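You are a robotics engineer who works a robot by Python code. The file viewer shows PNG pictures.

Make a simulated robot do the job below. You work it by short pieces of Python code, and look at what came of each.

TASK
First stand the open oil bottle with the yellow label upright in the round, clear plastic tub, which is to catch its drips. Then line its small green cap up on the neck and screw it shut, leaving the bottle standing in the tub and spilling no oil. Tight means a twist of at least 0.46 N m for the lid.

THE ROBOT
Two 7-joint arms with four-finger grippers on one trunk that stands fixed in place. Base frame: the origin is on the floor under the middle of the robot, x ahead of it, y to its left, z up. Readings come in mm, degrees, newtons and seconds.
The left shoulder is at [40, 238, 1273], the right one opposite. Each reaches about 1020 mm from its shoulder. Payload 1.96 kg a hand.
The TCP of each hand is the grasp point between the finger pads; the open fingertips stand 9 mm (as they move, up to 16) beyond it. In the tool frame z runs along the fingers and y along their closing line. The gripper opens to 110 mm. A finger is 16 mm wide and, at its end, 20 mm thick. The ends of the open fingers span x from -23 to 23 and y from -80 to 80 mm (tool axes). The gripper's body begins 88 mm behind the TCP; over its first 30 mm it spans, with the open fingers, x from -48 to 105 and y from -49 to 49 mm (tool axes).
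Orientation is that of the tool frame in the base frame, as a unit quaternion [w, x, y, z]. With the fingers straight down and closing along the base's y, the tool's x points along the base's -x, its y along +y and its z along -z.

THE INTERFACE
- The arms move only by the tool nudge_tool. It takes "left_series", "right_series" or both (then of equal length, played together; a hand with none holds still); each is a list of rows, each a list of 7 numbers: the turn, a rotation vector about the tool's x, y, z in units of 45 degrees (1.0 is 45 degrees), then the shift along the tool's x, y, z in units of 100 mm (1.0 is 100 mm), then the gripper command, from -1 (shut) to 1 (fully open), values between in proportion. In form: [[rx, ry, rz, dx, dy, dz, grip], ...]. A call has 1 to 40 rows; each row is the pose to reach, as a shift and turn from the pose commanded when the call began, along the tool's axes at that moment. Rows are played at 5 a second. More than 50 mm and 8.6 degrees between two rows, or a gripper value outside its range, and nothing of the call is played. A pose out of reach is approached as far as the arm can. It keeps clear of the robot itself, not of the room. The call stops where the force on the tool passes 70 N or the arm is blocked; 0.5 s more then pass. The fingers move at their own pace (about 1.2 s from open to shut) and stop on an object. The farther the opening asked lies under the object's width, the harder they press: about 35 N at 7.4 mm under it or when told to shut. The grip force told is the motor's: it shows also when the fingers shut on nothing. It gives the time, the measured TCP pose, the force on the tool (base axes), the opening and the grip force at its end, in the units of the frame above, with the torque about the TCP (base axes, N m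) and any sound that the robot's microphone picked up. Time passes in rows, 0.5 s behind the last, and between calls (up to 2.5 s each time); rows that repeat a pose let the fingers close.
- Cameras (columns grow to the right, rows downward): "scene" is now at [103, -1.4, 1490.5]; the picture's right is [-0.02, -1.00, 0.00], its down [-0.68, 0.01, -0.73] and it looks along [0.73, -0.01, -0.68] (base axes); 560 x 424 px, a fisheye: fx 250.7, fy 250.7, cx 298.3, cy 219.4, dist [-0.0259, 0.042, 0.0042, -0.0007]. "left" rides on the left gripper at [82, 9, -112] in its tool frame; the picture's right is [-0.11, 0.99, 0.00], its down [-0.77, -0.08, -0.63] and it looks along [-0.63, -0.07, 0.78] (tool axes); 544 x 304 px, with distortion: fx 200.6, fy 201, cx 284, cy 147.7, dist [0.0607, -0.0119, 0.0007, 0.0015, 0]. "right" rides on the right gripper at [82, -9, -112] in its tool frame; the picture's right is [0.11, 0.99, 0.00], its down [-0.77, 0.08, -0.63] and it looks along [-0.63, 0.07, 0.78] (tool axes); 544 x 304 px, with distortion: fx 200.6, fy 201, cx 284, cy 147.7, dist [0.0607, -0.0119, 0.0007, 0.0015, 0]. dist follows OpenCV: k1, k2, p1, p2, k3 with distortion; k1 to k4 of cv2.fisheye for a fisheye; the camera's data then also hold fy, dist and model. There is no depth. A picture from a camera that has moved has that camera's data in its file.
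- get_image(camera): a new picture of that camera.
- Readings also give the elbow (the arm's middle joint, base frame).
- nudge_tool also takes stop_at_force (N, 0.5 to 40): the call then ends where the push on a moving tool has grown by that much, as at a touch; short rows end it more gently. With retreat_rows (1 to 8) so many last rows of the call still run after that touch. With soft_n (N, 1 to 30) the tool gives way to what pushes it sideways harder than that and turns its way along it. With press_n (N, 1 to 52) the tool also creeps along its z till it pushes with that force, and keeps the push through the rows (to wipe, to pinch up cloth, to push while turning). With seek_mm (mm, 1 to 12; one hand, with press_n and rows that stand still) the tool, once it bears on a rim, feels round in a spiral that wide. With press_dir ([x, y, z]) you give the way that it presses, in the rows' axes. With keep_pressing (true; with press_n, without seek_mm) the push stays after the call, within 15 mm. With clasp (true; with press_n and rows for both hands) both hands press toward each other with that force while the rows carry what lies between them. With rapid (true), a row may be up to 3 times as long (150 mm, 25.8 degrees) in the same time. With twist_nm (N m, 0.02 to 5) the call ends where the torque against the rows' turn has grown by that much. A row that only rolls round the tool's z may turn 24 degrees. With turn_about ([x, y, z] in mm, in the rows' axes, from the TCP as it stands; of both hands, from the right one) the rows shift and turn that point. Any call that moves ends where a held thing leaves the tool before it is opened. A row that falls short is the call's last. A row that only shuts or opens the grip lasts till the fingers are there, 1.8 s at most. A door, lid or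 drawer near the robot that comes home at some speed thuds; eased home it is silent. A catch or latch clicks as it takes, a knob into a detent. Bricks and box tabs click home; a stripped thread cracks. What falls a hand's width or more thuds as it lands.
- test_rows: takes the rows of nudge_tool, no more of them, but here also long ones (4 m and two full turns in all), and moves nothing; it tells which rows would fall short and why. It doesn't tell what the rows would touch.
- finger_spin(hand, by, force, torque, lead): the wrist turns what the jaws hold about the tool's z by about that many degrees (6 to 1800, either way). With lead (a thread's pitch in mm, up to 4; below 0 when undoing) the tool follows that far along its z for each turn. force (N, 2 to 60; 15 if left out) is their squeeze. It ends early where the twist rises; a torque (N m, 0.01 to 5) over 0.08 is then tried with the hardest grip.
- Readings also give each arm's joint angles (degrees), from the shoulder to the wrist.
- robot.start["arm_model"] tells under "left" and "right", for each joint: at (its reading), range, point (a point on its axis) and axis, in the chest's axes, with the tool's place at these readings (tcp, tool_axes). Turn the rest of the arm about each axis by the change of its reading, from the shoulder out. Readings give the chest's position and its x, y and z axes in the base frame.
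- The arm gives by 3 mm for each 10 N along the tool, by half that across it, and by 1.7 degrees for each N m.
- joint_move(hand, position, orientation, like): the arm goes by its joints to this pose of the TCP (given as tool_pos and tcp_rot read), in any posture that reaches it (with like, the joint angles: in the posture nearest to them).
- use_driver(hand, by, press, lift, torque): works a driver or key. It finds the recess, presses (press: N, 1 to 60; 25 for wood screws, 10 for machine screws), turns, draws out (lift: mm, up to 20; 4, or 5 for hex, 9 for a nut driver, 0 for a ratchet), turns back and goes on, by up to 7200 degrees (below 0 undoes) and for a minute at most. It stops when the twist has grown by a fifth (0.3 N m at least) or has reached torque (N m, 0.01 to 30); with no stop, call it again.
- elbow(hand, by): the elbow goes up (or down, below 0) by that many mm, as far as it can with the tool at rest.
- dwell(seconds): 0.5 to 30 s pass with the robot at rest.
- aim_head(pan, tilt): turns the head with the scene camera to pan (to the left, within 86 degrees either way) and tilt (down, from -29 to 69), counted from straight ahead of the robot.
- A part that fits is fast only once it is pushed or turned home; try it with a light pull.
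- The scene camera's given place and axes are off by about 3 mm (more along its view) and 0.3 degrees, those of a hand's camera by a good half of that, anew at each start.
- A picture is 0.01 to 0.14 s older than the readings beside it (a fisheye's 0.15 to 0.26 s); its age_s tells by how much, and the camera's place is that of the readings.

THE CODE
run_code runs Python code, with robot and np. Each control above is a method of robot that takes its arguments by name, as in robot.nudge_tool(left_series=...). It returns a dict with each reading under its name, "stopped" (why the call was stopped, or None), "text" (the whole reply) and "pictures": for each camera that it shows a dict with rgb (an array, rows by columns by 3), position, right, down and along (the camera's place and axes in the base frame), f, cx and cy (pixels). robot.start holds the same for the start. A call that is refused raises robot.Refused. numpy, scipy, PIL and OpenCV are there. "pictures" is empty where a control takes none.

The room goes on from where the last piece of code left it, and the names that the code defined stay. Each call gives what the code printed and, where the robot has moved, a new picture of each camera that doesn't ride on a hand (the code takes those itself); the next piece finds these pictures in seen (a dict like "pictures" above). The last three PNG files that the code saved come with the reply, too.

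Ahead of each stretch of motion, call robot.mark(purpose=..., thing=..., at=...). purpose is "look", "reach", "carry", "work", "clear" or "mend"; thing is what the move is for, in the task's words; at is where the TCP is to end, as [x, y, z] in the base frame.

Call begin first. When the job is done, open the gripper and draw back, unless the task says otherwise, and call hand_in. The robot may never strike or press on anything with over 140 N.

Request:
begin()

```text
The code runs in /workdir/runs/start0.
time: 0.0
left_tool_pos: [462.4, 255.5, 1219.5]
left_tcp_rot: [0.0, -0.023, 1.0, -0.001]
left_ft_force: [0.7, -0.2, -0.1]
left_torque: [0.0, 0.01, -0.01]
left_gripper_width: 110.0
left_grasp_force: 0.1
left_joint angles: [111.6, 51.5, -88.7, 120.2, -111.3, 122.3, -149.0]
left_elbow: [318.5, 566.0, 1387.3]
right_tool_pos: [506.7, -145.5, 1211.5]
right_tcp_rot: [0.0, -0.021, 1.0, 0.001]
right_ft_force: [0.2, -0.4, 0.1]
right_torque: [0.03, 0.0, 0.04]
right_gripper_width: 109.9
right_grasp_force: 0.0
right_joint angles: [106.2, 35.8, -85.4, 111.4, -114.1, 121.4, -146.7]
right_elbow: [402.3, -471.0, 1383.3]
chest position: [0.6, -0.3, 1273.7]
chest axes: [[1.0, 0.0, 0.0], [0.0, 1.0, 0.0], [0.0, 0.0, 1.0]]
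head pan, tilt: [-0.9, 42.8]
at 0 s; pictures: scene
```

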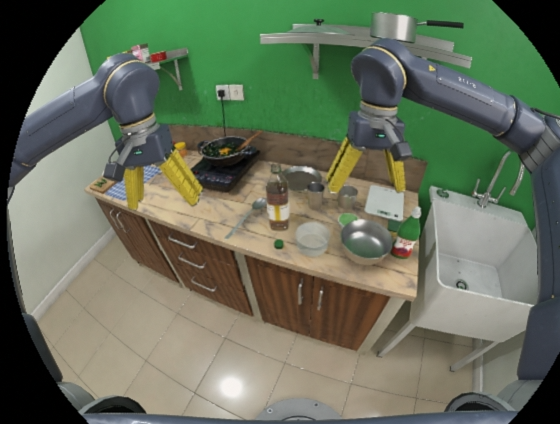

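```python
from PIL import Image
import cv2, json
print(robot.start.keys())
print(robot.start['arm_model'])
P={}
for c in ['scene','left','right']:
    r=robot.get_image(camera=c)
    p=r['pictures'][c]; P[c]=p
    print(c,{k:v for k,v in p.items() if k!='rgb'})
def up(img,box,s,name):
    x0,y0,x1,y1=box
    im=cv2.resize(np.ascontiguousarray(img[y0:y1,x0:x1]),None,fx=s,fy=s,interpolation=cv2.INTER_CUBIC)
    Image.fromarray(im).save(name)
up(P['scene']['rgb'],(220,145,400,285),6,'a.png')
up(P['left']['rgb'],(0,0,544,304),2,'b.png')
up(P['right']['rgb'],(0,0,544,304),2,'c.png')
```

```text
dict_keys(['stopped', 'text', 'time', 'left_tool_pos', 'left_tcp_rot', 'left_ft_force', 'left_torque', 'left_gripper_width', 'left_grasp_force', 'left_joint angles', 'left_elbow', 'right_tool_pos', 'right_tcp_rot', 'right_ft_force', 'right_torque', 'right_gripper_width', 'right_grasp_force', 'right_joint angles', 'right_elbow', 'chest position', 'chest axes', 'head pan, tilt', 'pictures', 'arm_model'])
{'left': {'at': [111.56, 51.48, -88.69, 120.22, -111.25, 122.28, -149.04], 'range': [[-66.0, 170.0], [-23.0, 147.0], [-147.0, 147.0], [2.0, 144.0], [-164.0, 164.0], [-164.0, 164.0], [-172.0, 172.0]], 'point': [[40.0, 161.1, 0.0], [40.0, 238.3, 0.0], [116.9, 342.2, 30.4], [320.1, 563.9, 111.5], [384.9, 473.5, 139.8], [461.9, 255.9, 175.2], [461.9, 255.8, 120.2]], 'axis': [[0.0, -1.0, 0.0], [-0.3674, 0.0, 0.93], [-0.5792, -0.7824, -0.2288], [0.384, -0.0142, -0.9232], [-0.3297, 0.9318, -0.1515], [0.4106, 0.7632, 0.499], [0.0003, 0.0014, 1.0]], 'slides': [False, False, False, False, False, False, False], 'tcp': [461.8, 255.5, -52.7], 'tool_axes': [[-0.9989, -0.0466, 0.0004], [-0.0466, 0.9989, -0.0014], [-0.0003, -0.0014, -1.0]]}, 'right': {'at': [106.19, 35.75, -85.38, 111.37, -114.11, 121.36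, -146.69], 'range': [[-66.0, 170.0], [-23.0, 147.0], [-147.0, 147.0], [2.0, 144.0], [-164.0, 164.0], [-164.0, 164.0], [-172.0, 172.0]], 'point': [[40.0, -161.1, 0.0], [40.0, -238.3, 0.0], [143.5, -315.9, 30.0], [402.6, -470.1, 108.1], [456.8, -372.2, 133.4], [507.3, -146.5, 166.3], [507.2, -146.4, 111.3]], 'axis': [[0.0, -1.0, 0.0], [0.2789, 0.0, -0.9603], [0.7793, -0.5843, 0.2263], [-0.3232, -0.0654, 0.9441], [0.2159, 0.9662, 0.1409], [-0.5059, 0.7035, -0.4991], [-0.0007, 0.001, -1.0]], 'slides': [False, False, False, False, False, False, False], 'tcp': [507.1, -146.3, -61.5], 'tool_axes': [[-0.9991, -0.0421, 0.0006], [-0.0421, 0.9991, 0.001], [-0.0007, 0.001, -1.0]]}}
scene {'position': array([ 1.0300e+02, -1.4000e+00,  1.4905e+03]), 'right': array([-0.0163, -0.9999,  0.    ]), 'down': array([-0.6791,  0.0111, -0.734 ]), 'along': array([ 0.7339, -0.012 , -0.6792]), 'f': 250.7, 'cx': 298.3, 'cy': 219.4, 'fy': 250.7, 'dist': array([-0.0259,  0.042 ,  0.0042, -0.0007]), 'model': 'fisheye', 'age_s': 0.221}
left {'position': array([ 380.6,  259.5, 1331.6]), 'right': array([ 5.980e-02,  9.982e-01, -8.000e-04]), 'down': array([ 0.7756, -0.0459,  0.6295]), 'along': array([ 0.6284, -0.0382, -0.777 ]), 'f': 200.6, 'cx': 284.0, 'cy': 147.7, 'fy': 201.0, 'dist': array([ 0.0607, -0.0119,  0.0007,  0.0015,  0.    ]), 'model': 'radial', 'age_s': 0.029}
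right {'position': array([ 425.4, -158.7, 1322.1]), 'right': array([-0.149 ,  0.9888,  0.0013]), 'down': array([0.7689, 0.1151, 0.6289]), 'along': array([ 0.6217,  0.0947, -0.7775]), 'f': 200.6, 'cx': 284.0, 'cy': 147.7, 'fy': 201.0, 'dist': array([ 0.0607, -0.0119,  0.0007,  0.0015,  0.    ]), 'model': 'radial', 'age_s': 0.03}
at 0 s; pictures: a.png, b.png, c.png
```

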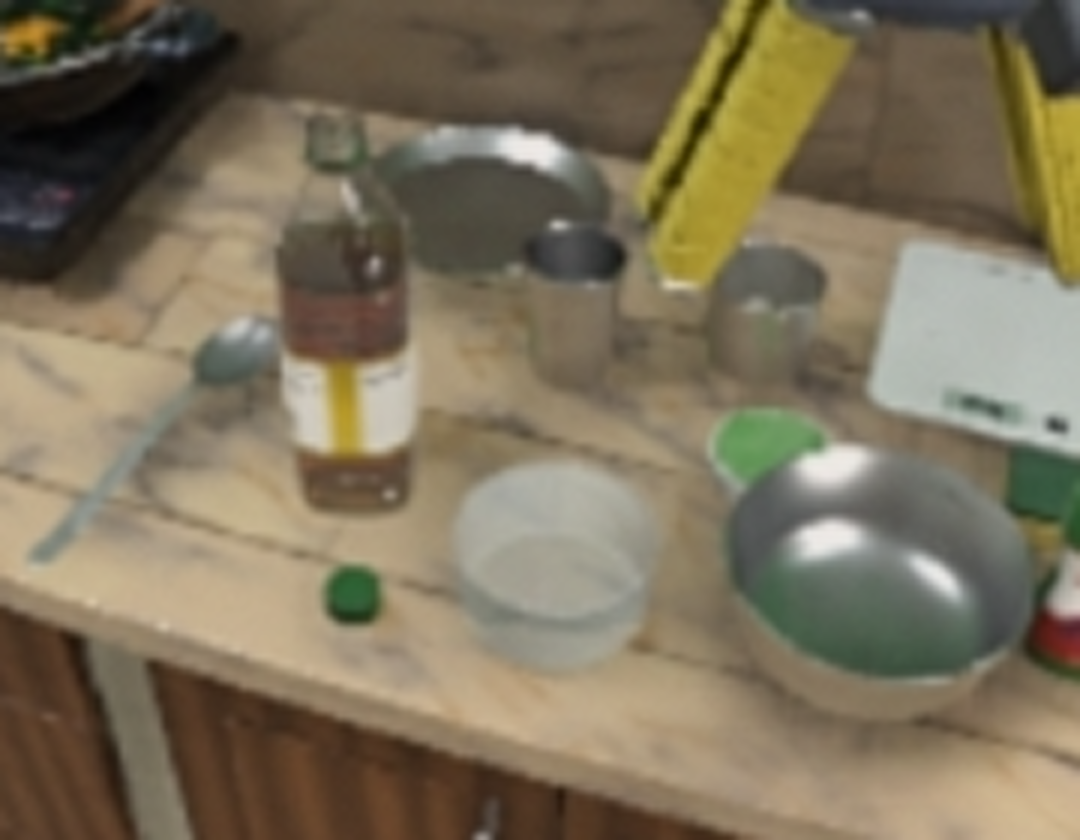

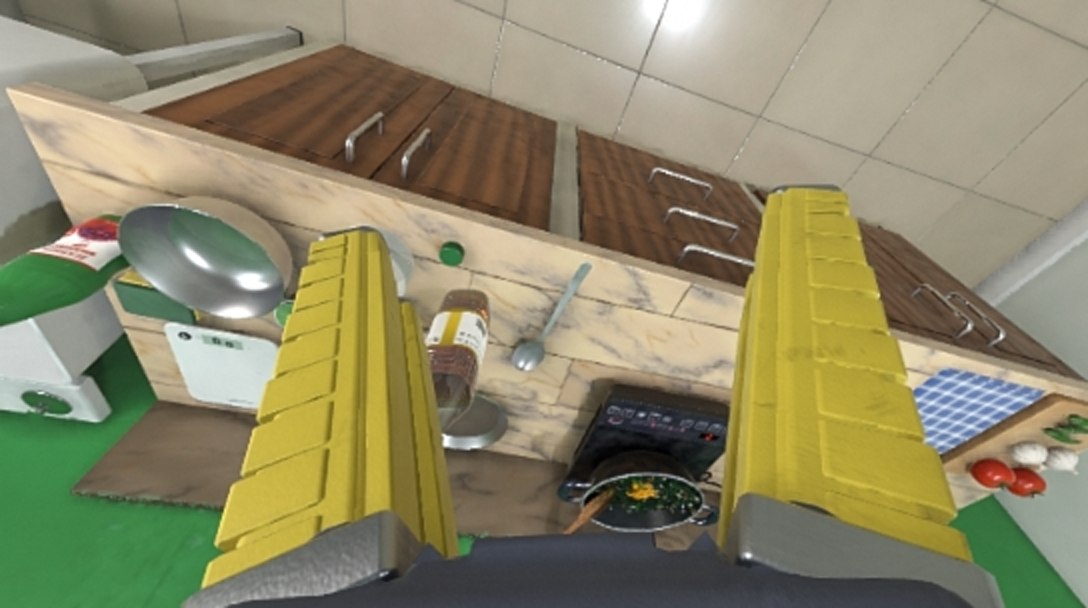

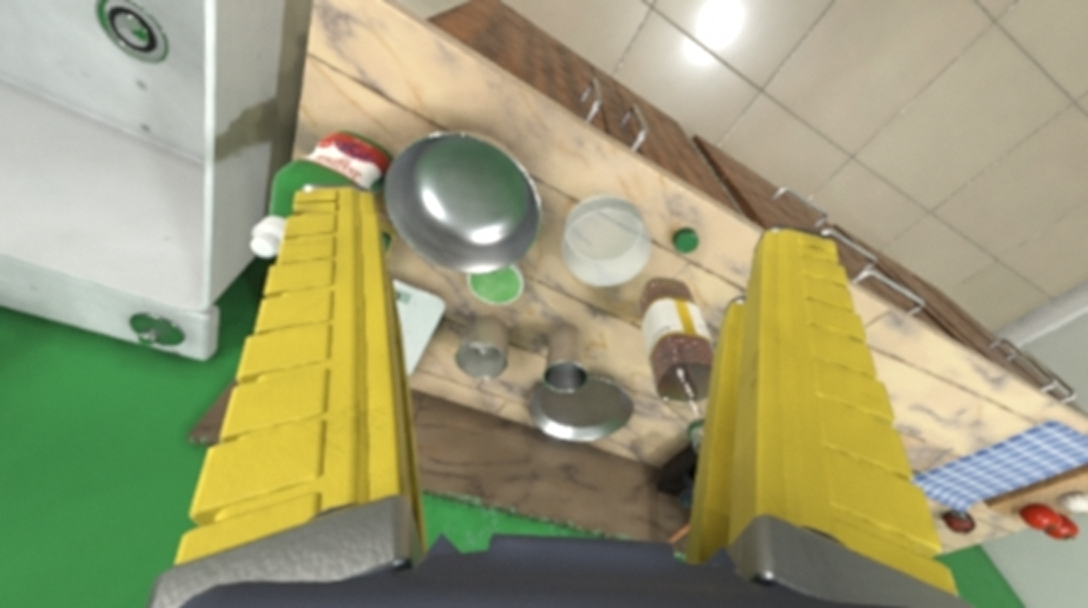

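```python
from scipy.spatial.transform import Rotation as Rot
from scipy.optimize import least_squares
def avg(c,n=8):
    ims=[]
    for i in range(n):
        p=robot.get_image(camera=c)['pictures'][c]; ims.append(p['rgb'].astype(float))
    p=dict(p); p['rgb']=np.clip(np.mean(ims,0),0,255).astype(np.uint8); p['sd']=np.std(ims,0).mean()
    return p
def KD(p):
    return np.array([[p['f'],0,p['cx']],[0,p['fy'],p['cy']],[0,0,1.]]),np.array(p['dist'],float)
def Rc(p):
    M=np.array([p['right'],p['down'],p['along']],float).T
    u,s,vt=np.linalg.svd(M); return u@vt
def ray(p,u,v):
    K,D=KD(p); pt=np.array([[[u,v]]],float)
    if p['model']=='fisheye': x=cv2.fisheye.undistortPoints(pt,K,D.reshape(4,1))[0,0]
    else: x=cv2.undistortPointsIter(pt,K,D,None,None,(3,100,1e-9))[0,0]
    d=Rc(p)@np.array([x[0],x[1],1]); return np.array(p['position'],float),d/np.linalg.norm(d)
def proj(p,X):
    K,D=KD(p); X=np.atleast_2d(np.array(X,float)); Xc=(X-p['position'])@Rc(p)
    if p['model']=='fisheye': return cv2.fisheye.projectPoints(Xc.reshape(-1,1,3),np.zeros(3),np.zeros(3),K,D.reshape(4,1))[0].reshape(-1,2)
    return cv2.projectPoints(Xc.reshape(-1,1,3),np.zeros(3),np.zeros(3),K,D)[0].reshape(-1,2)
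def tri(obs):
    A=np.zeros((3,3));b=np.zeros(3);rs=[ray(*o) for o in obs]
    for o,d in rs:
        M=np.eye(3)-np.outer(d,d);A+=M;b+=M@o
    X=np.linalg.solve(A,b)
    return X,[np.linalg.norm(np.cross(X-o,d)) for o,d in rs]
def onz(p,u,v,z):
    o,d=ray(p,u,v); return o+d*(z-o[2])/d[2]
P={c:avg(c) for c in ['scene','left','right']}
print([P[c]['sd'] for c in P])
def show(p,box,s,name,curves=(),grid=10,gam=1):
    x0,y0,x1,y1=box
    im=cv2.resize(np.ascontiguousarray(p['rgb'][y0:y1,x0:x1]),None,fx=s,fy=s,interpolation=cv2.INTER_CUBIC)
    if gam!=1: im=(255*(im/255.)**gam).astype(np.uint8)
    if grid:
        for x in range(-(-x0//grid)*grid,x1,grid):
            X=int((x-x0+.5)*s); cv2.line(im,(X,0),(X,8),(255,0,0),1); cv2.putText(im,str(x),(X-12,20),0,.4,(255,0,0),1)
        for y in range(-(-y0//grid)*grid,y1,grid):
            Y=int((y-y0+.5)*s); cv2.line(im,(0,Y),(8,Y),(255,0,0),1); cv2.putText(im,str(y),(10,Y+4),0,.4,(255,0,0),1)
    for c in curves:
        uv=proj(p,c); q=((uv-[x0,y0]+.5)*s-.5)
        for a in q:
            if abs(a).max()<1e4: cv2.circle(im,(int(round(a[0])),int(round(a[1]))),1,(255,0,255),-1)
    if name: Image.fromarray(im).save(name)
    return im
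def circ(c,r,z,n=48):
    t=np.linspace(0,2*np.pi,n,endpoint=False); return np.c_[c[0]+r*np.cos(t),c[1]+r*np.sin(t),np.full(n,z)]
show(P['scene'],(250,155,340,265),9,'a.png')
show(P['left'],(185,105,285,225),8,'b.png')
show(P['right'],(270,90,380,230),7,'c.png');
```

```text
[np.float64(0.6667999620411569), np.float64(6.748176179265967), np.float64(4.518249379805593)]
at 0 s; pictures: a.png, b.png, c.png
```

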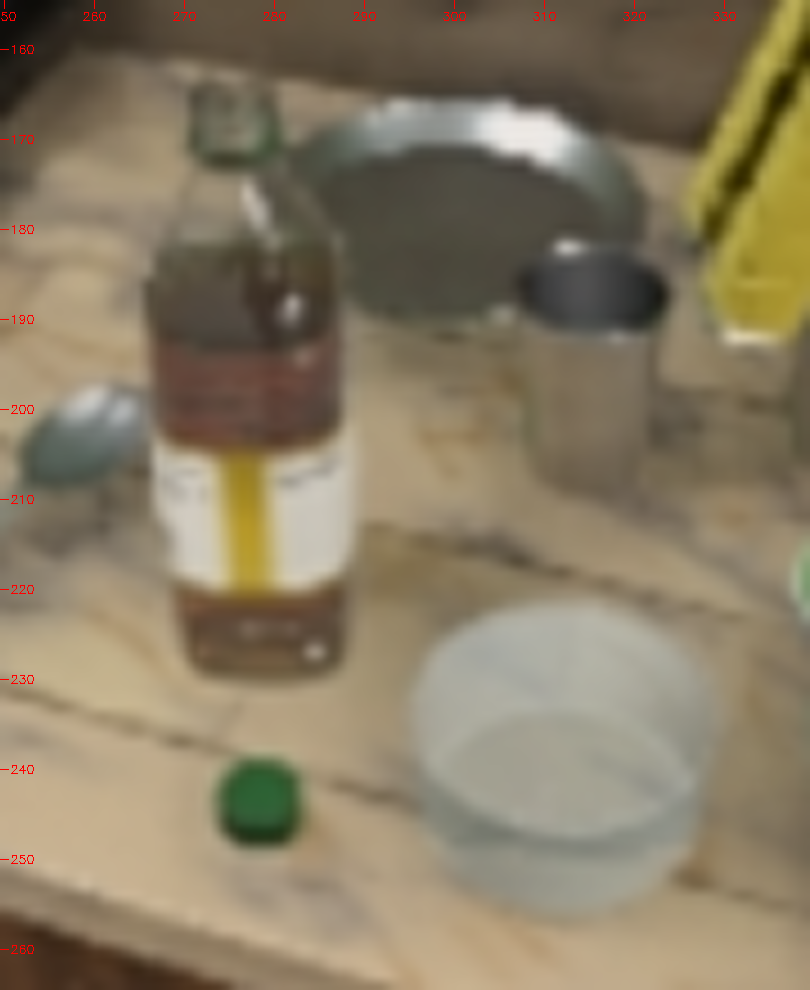

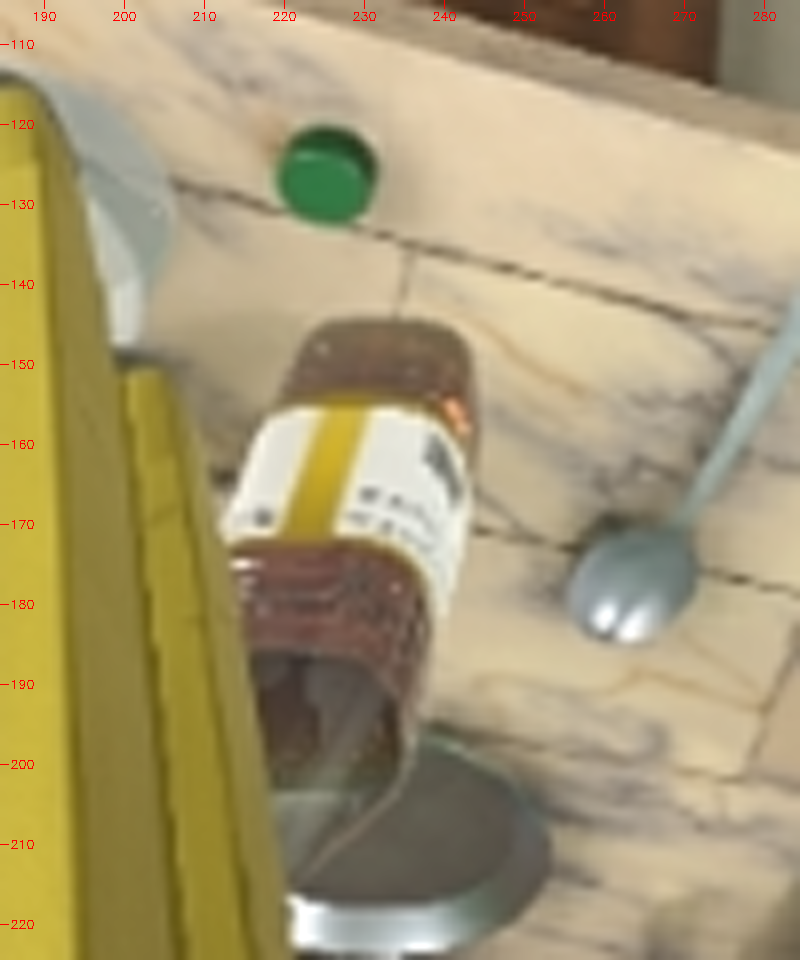

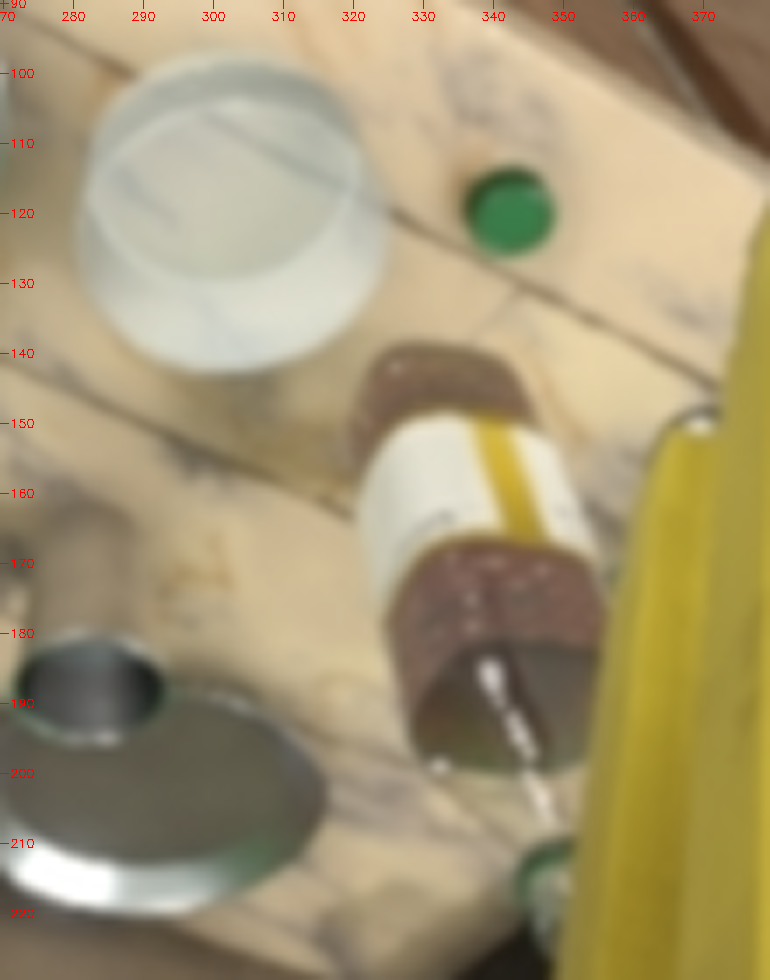

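```python
S,L,R_=P['scene'],P['left'],P['right']
np.set_printoptions(precision=2,suppress=True)
print('cap',tri([(S,278.4,242.8),(L,225.2,127.8),(R_,342.5,120.6)]))
print('junc',tri([(L,235.8,135.3),(R_,344,131)]))
print('stripe top',tri([(S,276.3,204.7),(L,222.7,171.8),(R_,345,166.6)]))
print('stripe bot',tri([(S,277.2,220.3),(L,228,155),(R_,339.3,149.5)]))
print('tub rim c',tri([(S,312.2,234.6),(R_,302.7,123)]))
print('tub bot c',tri([(S,312,244.7),(R_,301.5,113.5)]))
print('cup',tri([(S,315.4,186.9),(R_,282.3,188.1)]))
print('neck',tri([(S,275.5,169.5),(R_,351,216)]))
```

```text
cap (array([709.01,  59.23, 813.58]), [np.float64(1.9925067130891525), np.float64(1.3968325027272406), np.float64(2.9255417528045875)])
junc (array([749.77,  80.3 , 799.41]), [np.float64(0.31017174931530345), np.float64(0.3101717493154394)])
stripe top (array([779.73,  62.7 , 932.75]), [np.float64(2.7760788476404548), np.float64(0.4885818838591509), np.float64(2.6551624185170297)])
stripe bot (array([778.31,  62.73, 861.33]), [np.float64(2.7240243581576506), np.float64(1.3945813277683703), np.float64(2.400992800650633)])
tub rim c (array([709.41, -61.96, 853.16]), [np.float64(2.6299672958795113), np.float64(2.6299672958795455)])
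tub bot c (array([707.89, -62.6 , 802.3 ]), [np.float64(1.7092464062600479), np.float64(1.7092464062601511)])
cup (array([937.85, -85.89, 895.2 ]), [np.float64(2.2360187104886458), np.float64(2.2360187104887506)])
neck (array([ 828.02,   63.53, 1048.64]), [np.float64(1.054084041246911), np.float64(1.0540840412470847)])
at 0 s; pictures: none, as the robot has not moved
```

```python
def sq(c,a,z,ang=0,n=64,e=4):
    t=np.linspace(0,2*np.pi,n,endpoint=False)
    r=a/(abs(np.cos(t))**e+abs(np.sin(t))**e)**(1/e)
    t=t+np.radians(ang)
    return np.c_[c[0]+r*np.cos(t),c[1]+r*np.sin(t),np.full(n,z)]
# label top edge points
for nm,p,pts in [('L',L,[(213.5,172),(218,171.5),(222.7,171.6),(228,171.8),(232,172.5),(235.5,174.5),(238,178),(239,183)]),('R',R_,[(324.5,178),(326,173.5),(328.5,169.5),(332,167),(336,166),(341,166.2),(345,166.6),(350,167.3),(354,169)])]:
    print(nm); print(np.array([onz(p,u,v,932.7) for u,v in pts]))
for nm,p,pts in [('L',L,[(219,156),(222,155.2),(228,155),(235,155.6),(239,157),(242,160),(243.5,165)]),('R',R_,[(320.7,160),(323,154.5),(327,150.5),(332,148.7),(339.3,149.3),(345,150.7),(348,153)])]:
    print(nm); print(np.array([onz(p,u,v,861.3) for u,v in pts]))
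cv=[sq((817,62),38,z) for z in (861,933)]+[circ((709,-62),59,853),circ((709,-62),52,801),circ((709,59),16.5,815),circ((817,62),15,1065)]
show(S,(250,155,340,265),9,'a.png',cv)
show(L,(185,105,285,225),8,'b.png',cv)
show(R_,(270,90,380,230),7,'c.png',cv);
```

```text
L
[[779.12  36.35 932.7 ]
 [777.98  49.37 932.7 ]
 [779.22  62.33 932.7 ]
 [780.97  76.91 932.7 ]
 [784.47  87.47 932.7 ]
 [793.15  95.6  932.7 ]
 [808.04  99.76 932.7 ]
 [829.65  98.37 932.7 ]]
R
[[828.62  18.41 932.7 ]
 [810.34  17.56 932.7 ]
 [794.21  19.95 932.7 ]
 [783.62  26.51 932.7 ]
 [778.39  35.92 932.7 ]
 [777.09  49.26 932.7 ]
 [776.89  60.22 932.7 ]
 [777.37  74.21 932.7 ]
 [781.86  86.97 932.7 ]]
L
[[782.    32.78 861.3 ]
 [779.32  42.82 861.3 ]
 [779.64  61.41 861.3 ]
 [783.39  82.4  861.3 ]
 [789.89  93.59 861.3 ]
 [803.01 100.51 861.3 ]
 [824.95 101.19 861.3 ]]
R
[[825.42  17.2  861.3 ]
 [802.52  18.18 861.3 ]
 [785.49  25.66 861.3 ]
 [776.61  38.23 861.3 ]
 [775.64  60.09 861.3 ]
 [778.32  78.39 861.3 ]
 [785.61  90.19 861.3 ]]
at 0 s; pictures: a.png, b.png, c.png
```

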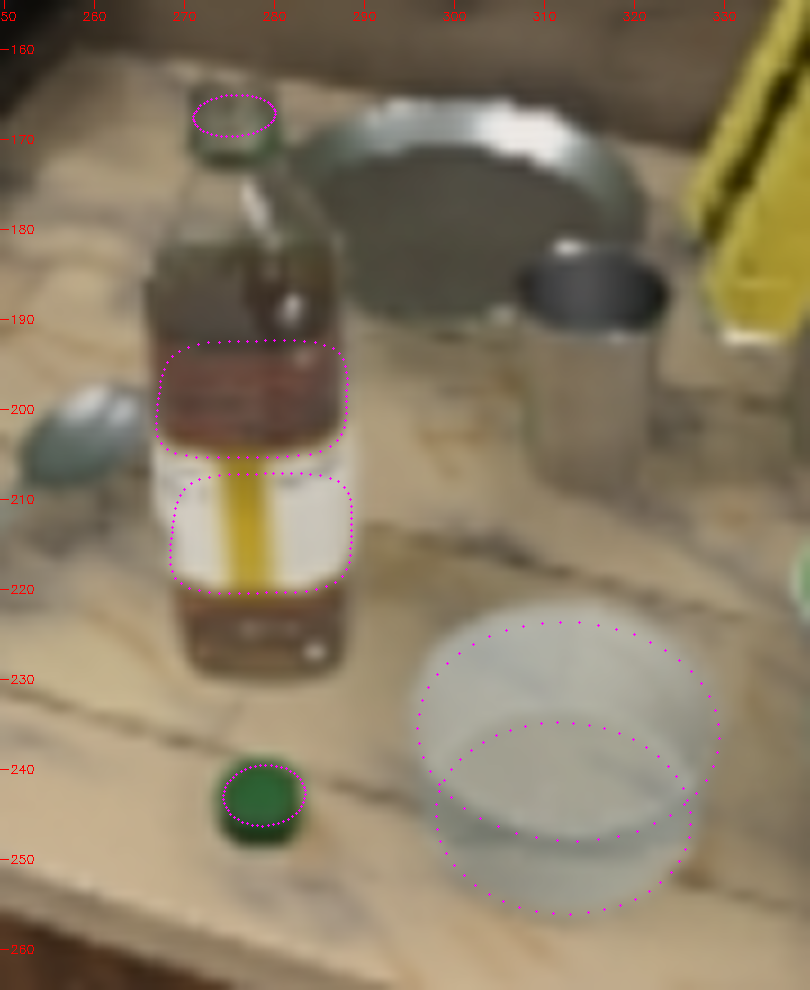

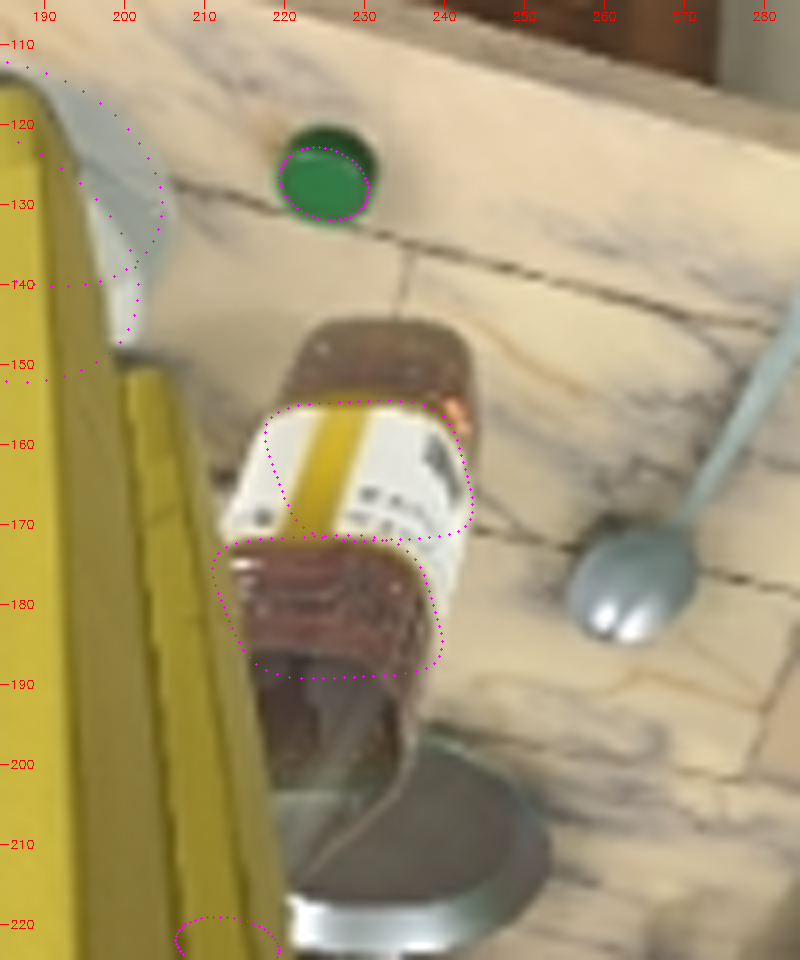

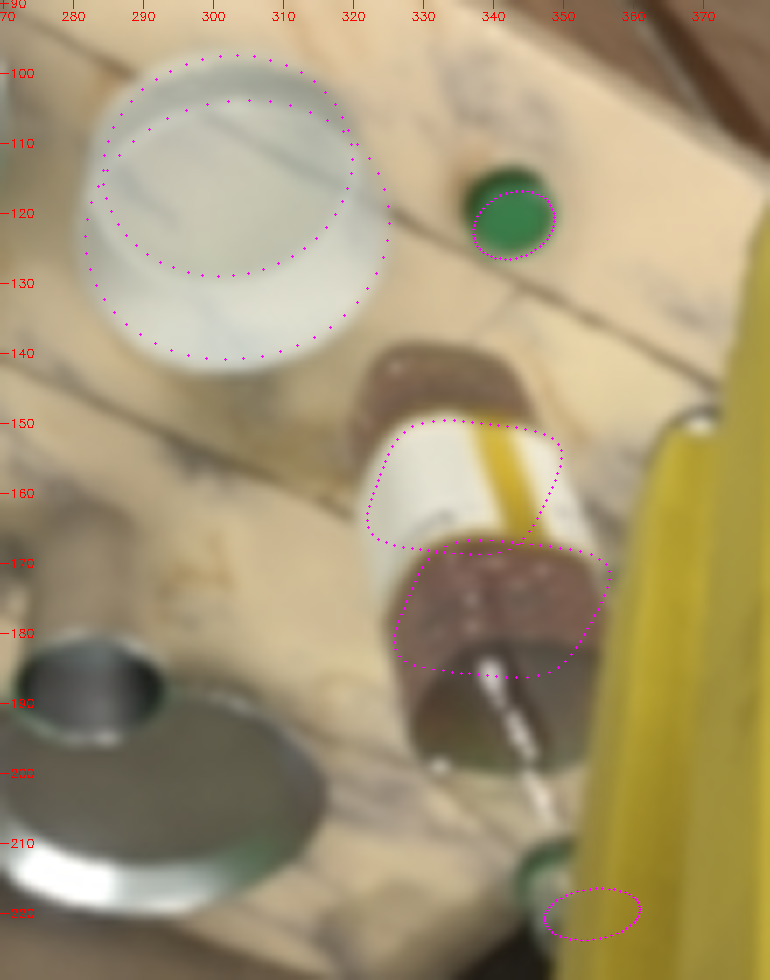

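```python
show(S,(310,30,440,205),6,'a.png')
show(S,(85,45,215,220),6,'b.png')
show(L,(80,80,500,304),3,'c.png',grid=20);
def pose(r,h):
    q=r[h+'_tcp_rot']; return np.array(r[h+'_tool_pos'],float),Rot.from_quat([q[1],q[2],q[3],q[0]])
pl,Rl=pose(robot.start,'left')
def ontool(p,u,v,x,ps):
    o,d=ray(p,u,v); o=ps[1].inv().apply(o-ps[0]); d=ps[1].inv().apply(d)
    return o+d*(x-o[0])/d[0]
for uv in [(384,96),(380,125),(376,160),(372,200),(368,245),(423,95),(450,170),(480,260),(190,117),(196,150),(203,200),(208,260)]:
    print(uv,ontool(L,*uv,23,(pl,Rl)),ontool(L,*uv,7,(pl,Rl)))
```

```text
(384, 96) [23.   61.14  1.43] [ 7.   75.79 32.47]
(380, 125) [ 23.    48.46 -28.06] [ 7.   59.65 -5.09]
(376, 160) [ 23.    38.34 -52.08] [  7.    46.77 -35.68]
(372, 200) [ 23.    30.58 -70.66] [  7.    36.88 -59.33]
(368, 245) [ 23.    24.6  -84.99] [  7.    29.26 -77.58]
(423, 95) [23.   80.58 -2.44] [  7.   100.55  27.54]
(450, 170) [ 23.    60.59 -59.74] [  7.    75.1  -45.42]
(480, 260) [ 23.    49.36 -89.15] [  7.    60.8  -82.88]
(190, 117) [ 23.   -57.79  -1.14] [  7.   -75.65  29.19]
(196, 150) [ 23.   -42.06 -35.5 ] [  7.   -55.61 -14.56]
(203, 200) [ 23.   -28.67 -66.03] [  7.   -38.56 -53.44]
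(208, 260) [ 23.   -20.29 -86.9 ] [  7.   -27.9  -80.01]
at 0 s; pictures: a.png, b.png, c.png
```

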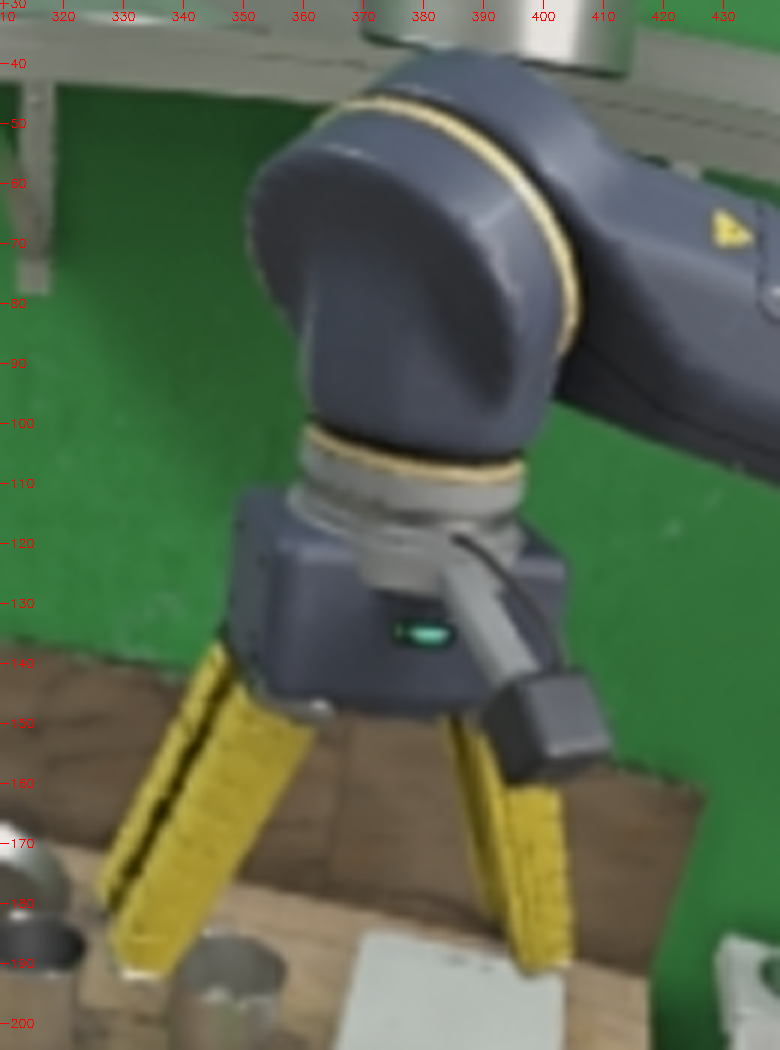

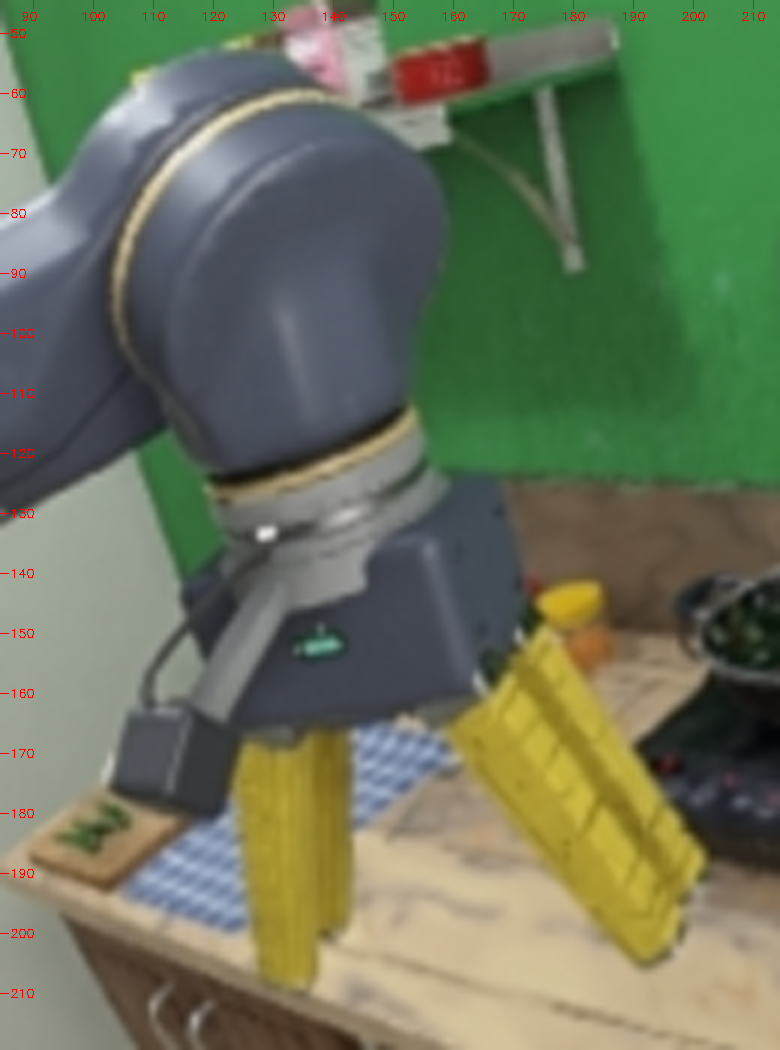

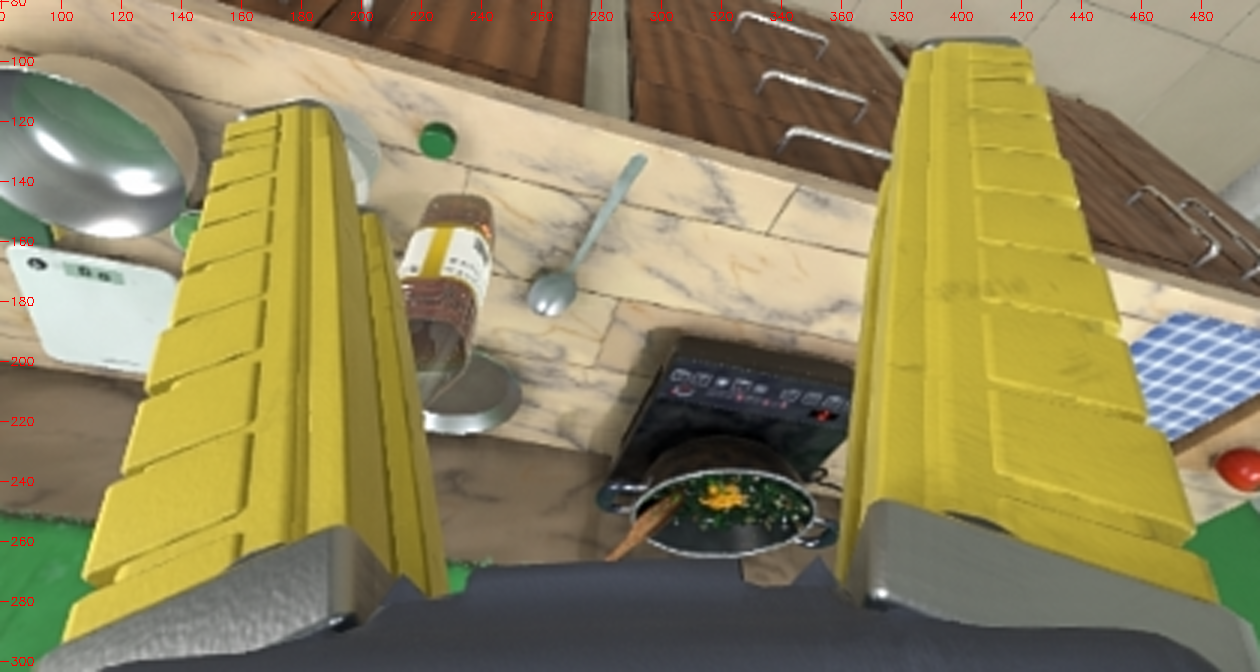

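```python
from scipy.spatial.transform import Slerp
from scipy.interpolate import CubicSpline, PchipInterpolator
CMD={h:pose(robot.start,h) for h in ('left','right')}
def Rz(a): return Rot.from_euler('z',a,degrees=True)
DOWN=Rot.from_matrix(np.array([[-1,0,0],[0,1,0],[0,0,-1.]]).T)
FWD_dn=Rot.from_matrix(np.array([[0,0,-1],[0,1,0],[1,0,0.]]).T)
FWD_up=Rot.from_matrix(np.array([[0,0,1],[0,-1,0],[1,0,0.]]).T)
def g(w): return float(np.clip(w/55.-1,-1,1))
def torows(h,poses,grips,base=None):
    p0,R0=base or CMD[h]; rows=[]
    if np.isscalar(grips): grips=[grips]*len(poses)
    prev=np.zeros(3)
    for (p,R),gr in zip(poses,grips):
        rv=(R0.inv()*R).as_rotvec(); n=np.linalg.norm(rv)
        if n>1e-6:
            alt=rv*(1-2*np.pi/n)
            if np.linalg.norm(alt-prev)<np.linalg.norm(rv-prev): rv=alt
        prev=rv
        rows.append([*(np.degrees(rv)/45).tolist(),*(R0.inv().apply(np.array(p)-p0)/100).tolist(),float(gr)])
    return rows
def ease(n,a=.25):
    t=np.linspace(0,1,400); v=np.minimum(1,np.minimum(t,1-t)/a+.05); s=np.cumsum(v); s=(s-s[0])/(s[-1]-s[0])
    return np.interp(np.arange(1,n+1)/n,t,s)
def path(start,pts,R1,n,rfrac=1.0):
    p0,R0=start; Q=np.array([p0]+[np.array(p,float) for p in pts])
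    d=np.r_[0,np.cumsum(np.linalg.norm(np.diff(Q,axis=0),axis=1)+1e-6)]; d/=d[-1]
    f=PchipInterpolator(d,Q); s=ease(n); rv=(R0.inv()*R1).as_rotvec()
    return [(f(x),R0*Rot.from_rotvec(rv*min(1,x/rfrac))) for x in s]
AM=robot.start['arm_model']; CH=np.array(robot.start['chest position'])
def fk(h,q):
    m=AM[h]; pts=np.array(m['point'],float); ax=np.array(m['axis'],float); t=np.array(m['tcp'],float); T=np.array(m['tool_axes'],float)
    for i in range(7):
        r=Rot.from_rotvec(ax[i]/np.linalg.norm(ax[i])*np.radians(q[i]-m['at'][i])); o=pts[i].copy()
        pts[i+1:]=r.apply(pts[i+1:]-o)+o if i<6 else pts[i+1:]
        if i<6: ax[i+1:]=r.apply(ax[i+1:])
        t=r.apply(t-o)+o; T=r.apply(T)
    return t+CH,Rot.from_matrix(T.T),pts+CH
def ik(h,p,R,q0):
    rg=np.array(AM[h]['range']); q0=np.clip(q0,rg[:,0]+.1,rg[:,1]-.1)
    def f(q):
        t,T,_=fk(h,q); return np.r_[t-p,300*(T.inv()*R).as_rotvec(),.02*(q-q0)]
    s=least_squares(f,q0,bounds=(rg[:,0],rg[:,1])); return s.x,np.linalg.norm(s.fun[:6])
for nm,RR in (('dn',FWD_dn),('up',FWD_up)):
    ps=path(CMD['right'],[(570,-60,980)],Rz(-2)*RR,26)
    ps+=path(ps[-1],[(720,62,955),(818,59,955)],Rz(-2)*RR,8)
    ps+=[(np.array([818,59,1030]),Rz(-2)*RR),(np.array([709,-62,1030]),Rz(10)*RR),(np.array([709,-62,955]),Rz(10)*RR)]
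    print(nm,robot.test_rows(right_series=torows('right',ps,1))['text'])
    q=np.array(AM['right']['at'])
    for i,(p,R) in enumerate(ps):
        q,e=ik('right',p,R,q)
        if i%6==0 or i>32: print(i,q.round(),round(e,1),fk('right',q)[2][3].round())
ps=path(CMD['left'],[(690,70,1000),(709,59,818)],DOWN,20)
print(robot.test_rows(left_series=torows('left',ps,1))['text'])
q=np.array(AM['left']['at'])
for p,R in ps: q,e=ik('left',p,R,q)
print(q,e,fk('left',q)[2])
```

```text
dn right hand would fall short: row 15, 16, 17, 18, 19, 20, 21, 22, 23, 24, 25, 26, 27, 28, 29, 30, 31, 32, 33, 34, 35, 36, 37 (row 15: joint 3, 5 at its end (1 is at the shoulder); short by 12.0 mm and 4.0 degrees; another posture of the arm reaches the last pose)
0 [ 106.   36.  -85.  112. -115.  121. -146.] 0.0 [ 404. -470. 1380.]
6 [ 102.   36.  -86.  124. -132.  113. -131.] 0.0 [ 411. -470. 1354.]
12 [ 110.   27. -117.  137. -164.  100.  -93.] 0.0 [ 430. -410. 1400.]
18 [ 122.  -16. -147.  129. -164.  100.  -45.] 76.3 [ 411.  -99. 1474.]
24 [ 116.  -23. -147.  120. -164.  113.  -48.] 134.8 [ 413.  -49. 1423.]
30 [ 101.  -21. -147.   81. -164.   92.  -65.] 110.5 [ 444.  -60. 1324.]
33 [  90.  -19. -147.   54. -164.   74.  -71.] 96.1 [ 455.  -81. 1247.]
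34 [ 101.  -17. -147.   67. -164.   78.  -68.] 79.2 [ 456.  -90. 1324.]
35 [ 117.   -8. -147.  102. -164.   81.  -60.] 162.5 [ 442. -160. 1446.]
36 [ 108.   -8. -147.   94. -164.   80.  -63.] 182.8 [ 463. -158. 1381.]
up right hand would fall short: row 15, 16, 17, 18, 19, 20, 21, 22, 23, 24, 25, 26, 27, 28, 29, 30, 31, 32, 33, 34, 35, 36, 37 (row 15: the arm would meet the robot's body; short by 14.0 mm and 9.0 degrees; another posture of the arm reaches the last pose)
0 [ 106.   35.  -86.  111. -114.  122. -147.] 0.0 [ 405. -467. 1383.]
6 [ 114.   21. -105.  110. -123.  125. -168.] 0.0 [ 432. -366. 1439.]
12 [ 128.  -15. -142.  114. -117.   97. -172.] 0.0 [ 391. -108. 1512.]
18 [ 125.  -23. -147.  132. -151.  105. -172.] 128.6 [ 385.  -49. 1480.]
24 [ 135.  -23. -147.  141. -163.   90. -172.] 265.5 [ 341.  -49. 1539.]
30 [ 129.  -23. -147.  118. -164.   76. -172.] 321.8 [ 371.  -49. 1501.]
33 [ 119.  -18. -147.  101. -164.   69. -172.] 365.0 [ 417.  -84. 1452.]
34 [ 132.  -23. -147.  111. -164.   72. -172.] 342.6 [ 358.  -49. 1519.]
35 [ 143.  -23. -147.  132. -164.   78. -172.] 317.7 [ 306.  -49. 1574.]
36 [ 135.  -23. -147.  129. -164.   82. -172.] 347.2 [ 346.  -49. 1535.]
every row is in reach
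[  73.67    9.66  -95.93   55.24 -124.38   87.87 -158.08] 0.00016690079422789048 [[  40.6   160.8  1273.7 ]
 [  40.6   238.   1273.7 ]
 [ 166.22  260.29 1236.9 ]
 [ 463.56  279.8  1146.18]
 [ 557.91  224.85 1110.81]
 [ 709.03   59.07 1045.9 ]
 [ 709.05   59.05  990.9 ]]
at 0 s; pictures: scene
```

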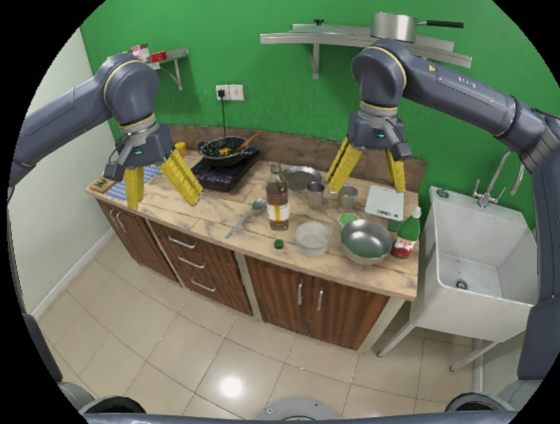

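```python
rng=np.random.default_rng(0)
def iks(h,p,R,n=25):
    rg=np.array(AM[h]['range']); out=[]
    for i in range(n):
        q,e=ik(h,np.array(p,float),R,rng.uniform(rg[:,0],rg[:,1]))
        if e<.5: out.append(q)
    out.sort(key=lambda q:np.abs(q-AM[h]['at']).sum())
    return out
for h,nm,RR,p in (('right','dn',FWD_dn,(818,59,955)),('right','up',FWD_up,(818,59,955)),('right','dn',Rz(20)*FWD_dn,(709,-62,955)),('right','up',Rz(20)*FWD_up,(709,-62,955))):
    print(h,nm,p)
    for q in iks(h,p,RR)[:14]: print('  ',q.round(),fk(h,q)[2][3].round())
```

```text
right dn (818, 59, 955)
   [  85.  -11. -146.   65.  160.   89.  -63.] [ 468. -138. 1211.]
   [  29.  -23.  -11.   65.   93.   24. -121.] [267. -60. 936.]
   [  29.  -23.  -11.   65.   93.   24. -121.] [267. -60. 936.]
   [ 29. -23. -11.  65. -75. -24.  71.] [267. -60. 936.]
   [ 29. -23. -11.  65. -75. -24.  71.] [267. -60. 936.]
   [ 32. -16. -24.  65. -64. -35.  79.] [ 288. -105.  930.]
   [ 35. -10. -35.  65. -55. -44.  87.] [ 310. -141.  935.]
   [ 41.  -4. -52.  65. -42. -56.  99.] [ 346. -185.  956.]
   [ 60.   3. -90.  65. -11. -78. 127.] [ 424. -228. 1051.]
   [  69.    1. -108.   65.    3.  -85.  141.] [ 451. -219. 1105.]
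right up (818, 59, 955)
   [  29.  -23.  -11.   65.  -75.  -24. -109.] [267. -60. 936.]
   [  29.  -23.  -11.   65.  -75.  -24. -109.] [267. -60. 936.]
   [  31.  -16.  -23.   65.  -64.  -34. -101.] [ 287. -103.  930.]
   [ 32. -14. -27.  65. -61. -37. -98.] [ 294. -116.  931.]
   [ 50.   1. -71.  65. -26. -68. -67.] [ 388. -217.  999.]
   [ 50.   1. -71.  65. -26. -68. -67.] [ 388. -217.  999.]
   [ 57.   3. -84.  65. 122.  75.  80.] [ 413. -227. 1033.]
   [ 62.   3. -95.  65. 127.  80.  85.] [ 432. -227. 1065.]
   [ 52.   2. -74.  65. 118.  70.  77.] [ 394. -220. 1006.]
   [  86.  -11. -147.   65.   33.  -89.  -10.] [ 468. -134. 1214.]
   [ 29. -23. -11.  65.  93.  24.  59.] [267. -60. 936.]
   [ 29. -23. -11.  65.  93.  24.  59.] [267. -60. 936.]
right dn (709, -62, 955)
   [  65.   31. -105.   99.  119.   70.  -83.] [ 397. -438. 1099.]
   [ 32.  26. -55.  99. -28. -40.  87.] [ 275. -405.  936.]
   [ 27.  22. -46.  99. -25. -35.  74.] [ 251. -379.  909.]
   [ 22.  16. -36.  99. -17. -30.  55.] [ 225. -343.  884.]
   [ 18.  11. -28.  99.  -5. -27.  36.] [ 205. -305.  867.]
   [ 16.   6. -22.  99.   6. -26.  18.] [ 191. -271.  858.]
   [ 16.   5. -21.  99.   8. -26.  15.] [ 189. -266.  857.]
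   [ 15.   2. -17.  99.  16. -26.   4.] [ 182. -244.  853.]
   [ 12.  -7.  -7.  99.  35. -31. -22.] [ 167. -177.  853.]
   [  13.   -7.   -7.   99. -161.   30.  143.] [ 168. -180.  853.]
   [ 13. -23.  11.  99.  52. -44. -50.] [165. -71. 882.]
   [ 13. -23.  11.  99.  52. -44. -50.] [165. -71. 882.]
   [  88.   16. -143.   99.   -2.  -94.  172.] [ 470. -344. 1232.]
right up (709, -62, 955)
   [ 50.  32. -83.  99. -28. -57. -63.] [ 346. -443. 1025.]
   [ 50.  32. -83.  99. -28. -57. -64.] [ 346. -443. 1025.]
   [ 48.  31. -79.  99. -29. -55. -67.] [ 337. -441. 1013.]
   [ 41.  30. -69.  99. -30. -49. -77.] [ 311. -431.  978.]
   [ 53.  32. -87.  99. -27. -60. -60.] [ 356. -444. 1039.]
   [ 30.  24. -51.  99. -27. -37. -99.] [ 263. -394.  923.]
   [  28.   23.  -49.   99.  -26.  -36. -102.] [ 257. -387.  916.]
   [  25.   20.  -43.   99.  -23.  -33. -111.] [ 243. -370.  902.]
   [  13.  -23.   11.   99. -151.   44.  -73.] [165. -72. 882.]
   [  13.  -23.   11.   99. -151.   44.  -73.] [165. -72. 882.]
   [  12.   -9.   -5.   99. -159.   32.  -42.] [ 166. -168.  854.]
   [  13.   -5.   -9.   99. -164.   29.  -32.] [ 170. -193.  852.]
   [  13.   -5.   -9.   99. -164.   29.  -32.] [ 170. -193.  852.]
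   [  71.   29. -114.   99.  -18.  -76.  -36.] [ 417. -426. 1132.]
at 0 s; pictures: none, as the robot has not moved
```

```python
q0=np.array(AM['right']['at'])
for nm,RR,qs in (('up',FWD_up,[50,15,-75,100,-20,-75,-60]),('dn',FWD_dn,[50,15,-75,100,122,75,-100])):
  for pp in ((620,30,1000),(690,62,965)):
    q1,e=ik('right',np.array(pp,float),Rz(-2)*RR,np.array(qs,float)); print(nm,pp,q1.round(),e)
    for s in np.linspace(0,1,9):
        t,T,pts=fk('right',q0+(q1-q0)*s); print('   ',t.round(),T.as_matrix()[:,2].round(2),'elbow',pts[3].round())
```

```text
up (620, 30, 1000) [  38.   11.  -73.  107.  -16. -100.  -75.] 0.00400950172906099
    [ 508. -147. 1212.] [-0.  0. -1.] elbow [ 403. -470. 1382.]
    [ 512.  -45. 1164.] [-0.05  0.34 -0.94] elbow [ 427. -450. 1329.]
    [ 499.   57. 1151.] [-0.13  0.68 -0.72] elbow [ 442. -429. 1272.]
    [ 493.  137. 1171.] [-0.14  0.92 -0.36] elbow [ 447. -407. 1212.]
    [ 515.  178. 1201.] [0.01 1.   0.03] elbow [ 441. -385. 1151.]
    [ 563.  178. 1209.] [0.31 0.9  0.31] elbow [ 425. -362. 1090.]
    [ 615.  144. 1172.] [0.66 0.65 0.38] elbow [ 399. -339. 1033.]
    [ 640.   89. 1094.] [0.92 0.32 0.24] elbow [ 364. -316.  980.]
    [ 620.   30. 1000.] [ 1.   -0.03  0.  ] elbow [ 319. -293.  933.]
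up (690, 62, 965) [ 43.   6. -75.  90. -18. -91. -69.] 0.0024234186158997514
    [ 508. -147. 1212.] [-0.  0. -1.] elbow [ 403. -470. 1382.]
    [ 524.  -46. 1169.] [-0.04  0.33 -0.94] elbow [ 428. -446. 1334.]
    [ 528.   56. 1155.] [-0.1   0.66 -0.74] elbow [ 445. -420. 1281.]
    [ 539.  139. 1167.] [-0.08  0.91 -0.42] elbow [ 453. -394. 1224.]
    [ 572.  187. 1186.] [ 0.07  1.   -0.06] elbow [ 451. -367. 1166.]
    [ 627.  195. 1184.] [0.35 0.91 0.21] elbow [ 440. -340. 1109.]
    [ 681.  168. 1143.] [0.68 0.67 0.3 ] elbow [ 418. -312. 1053.]
    [ 708.  118. 1063.] [0.92 0.33 0.2 ] elbow [ 388. -284. 1001.]
    [690.  62. 965.] [ 1.   -0.03  0.  ] elbow [ 349. -256.  955.]
dn (620, 30, 1000) [  37.   11.  -71.  107.  102.   99. -137.] 0.008604724876402077
    [ 508. -147. 1212.] [-0.  0. -1.] elbow [ 403. -470. 1382.]
    [ 401.  -98. 1187.] [-0.54  0.1  -0.84] elbow [ 427. -449. 1328.]
    [ 321.  -69. 1224.] [-0.91  0.12 -0.4 ] elbow [ 442. -428. 1270.]
    [ 301.  -58. 1293.] [-0.98  0.07  0.17] elbow [ 447. -406. 1209.]
    [ 347.  -57. 1350.] [-0.72 -0.04  0.69] elbow [ 440. -383. 1146.]
    [ 442.  -57. 1358.] [-0.22 -0.14  0.97] elbow [ 423. -360. 1085.]
    [ 548.  -47. 1293.] [ 0.37 -0.19  0.91] elbow [ 396. -337. 1027.]
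    [ 618.  -19. 1164.] [ 0.82 -0.16  0.54] elbow [ 358. -313.  973.]
    [ 620.   30. 1000.] [ 1.   -0.03  0.  ] elbow [ 312. -289.  926.]
dn (690, 62, 965) [  44.    7.  -76.   90.  108.   93. -123.] 0.005203002081972139
    [ 508. -147. 1212.] [-0.  0. -1.] elbow [ 403. -470. 1382.]
    [ 412.  -93. 1193.] [-0.53  0.12 -0.84] elbow [ 428. -446. 1334.]
    [ 346.  -53. 1232.] [-0.9   0.18 -0.4 ] elbow [ 445. -421. 1282.]
    [ 337.  -28. 1301.] [-0.97  0.18  0.17] elbow [ 453. -395. 1227.]
    [ 394.  -15. 1356.] [-0.71  0.11  0.69] elbow [ 452. -368. 1170.]
    [ 498.   -8. 1358.] [-0.21  0.02  0.98] elbow [ 441. -341. 1113.]
    [ 611.    3. 1286.] [ 0.37 -0.05  0.93] elbow [ 421. -313. 1058.]
    [ 687.   24. 1144.] [ 0.83 -0.08  0.56] elbow [ 392. -286. 1007.]
    [690.  62. 965.] [ 1.   -0.03  0.  ] elbow [ 354. -258.  960.]
at 0 s; pictures: none, as the robot has not moved
```

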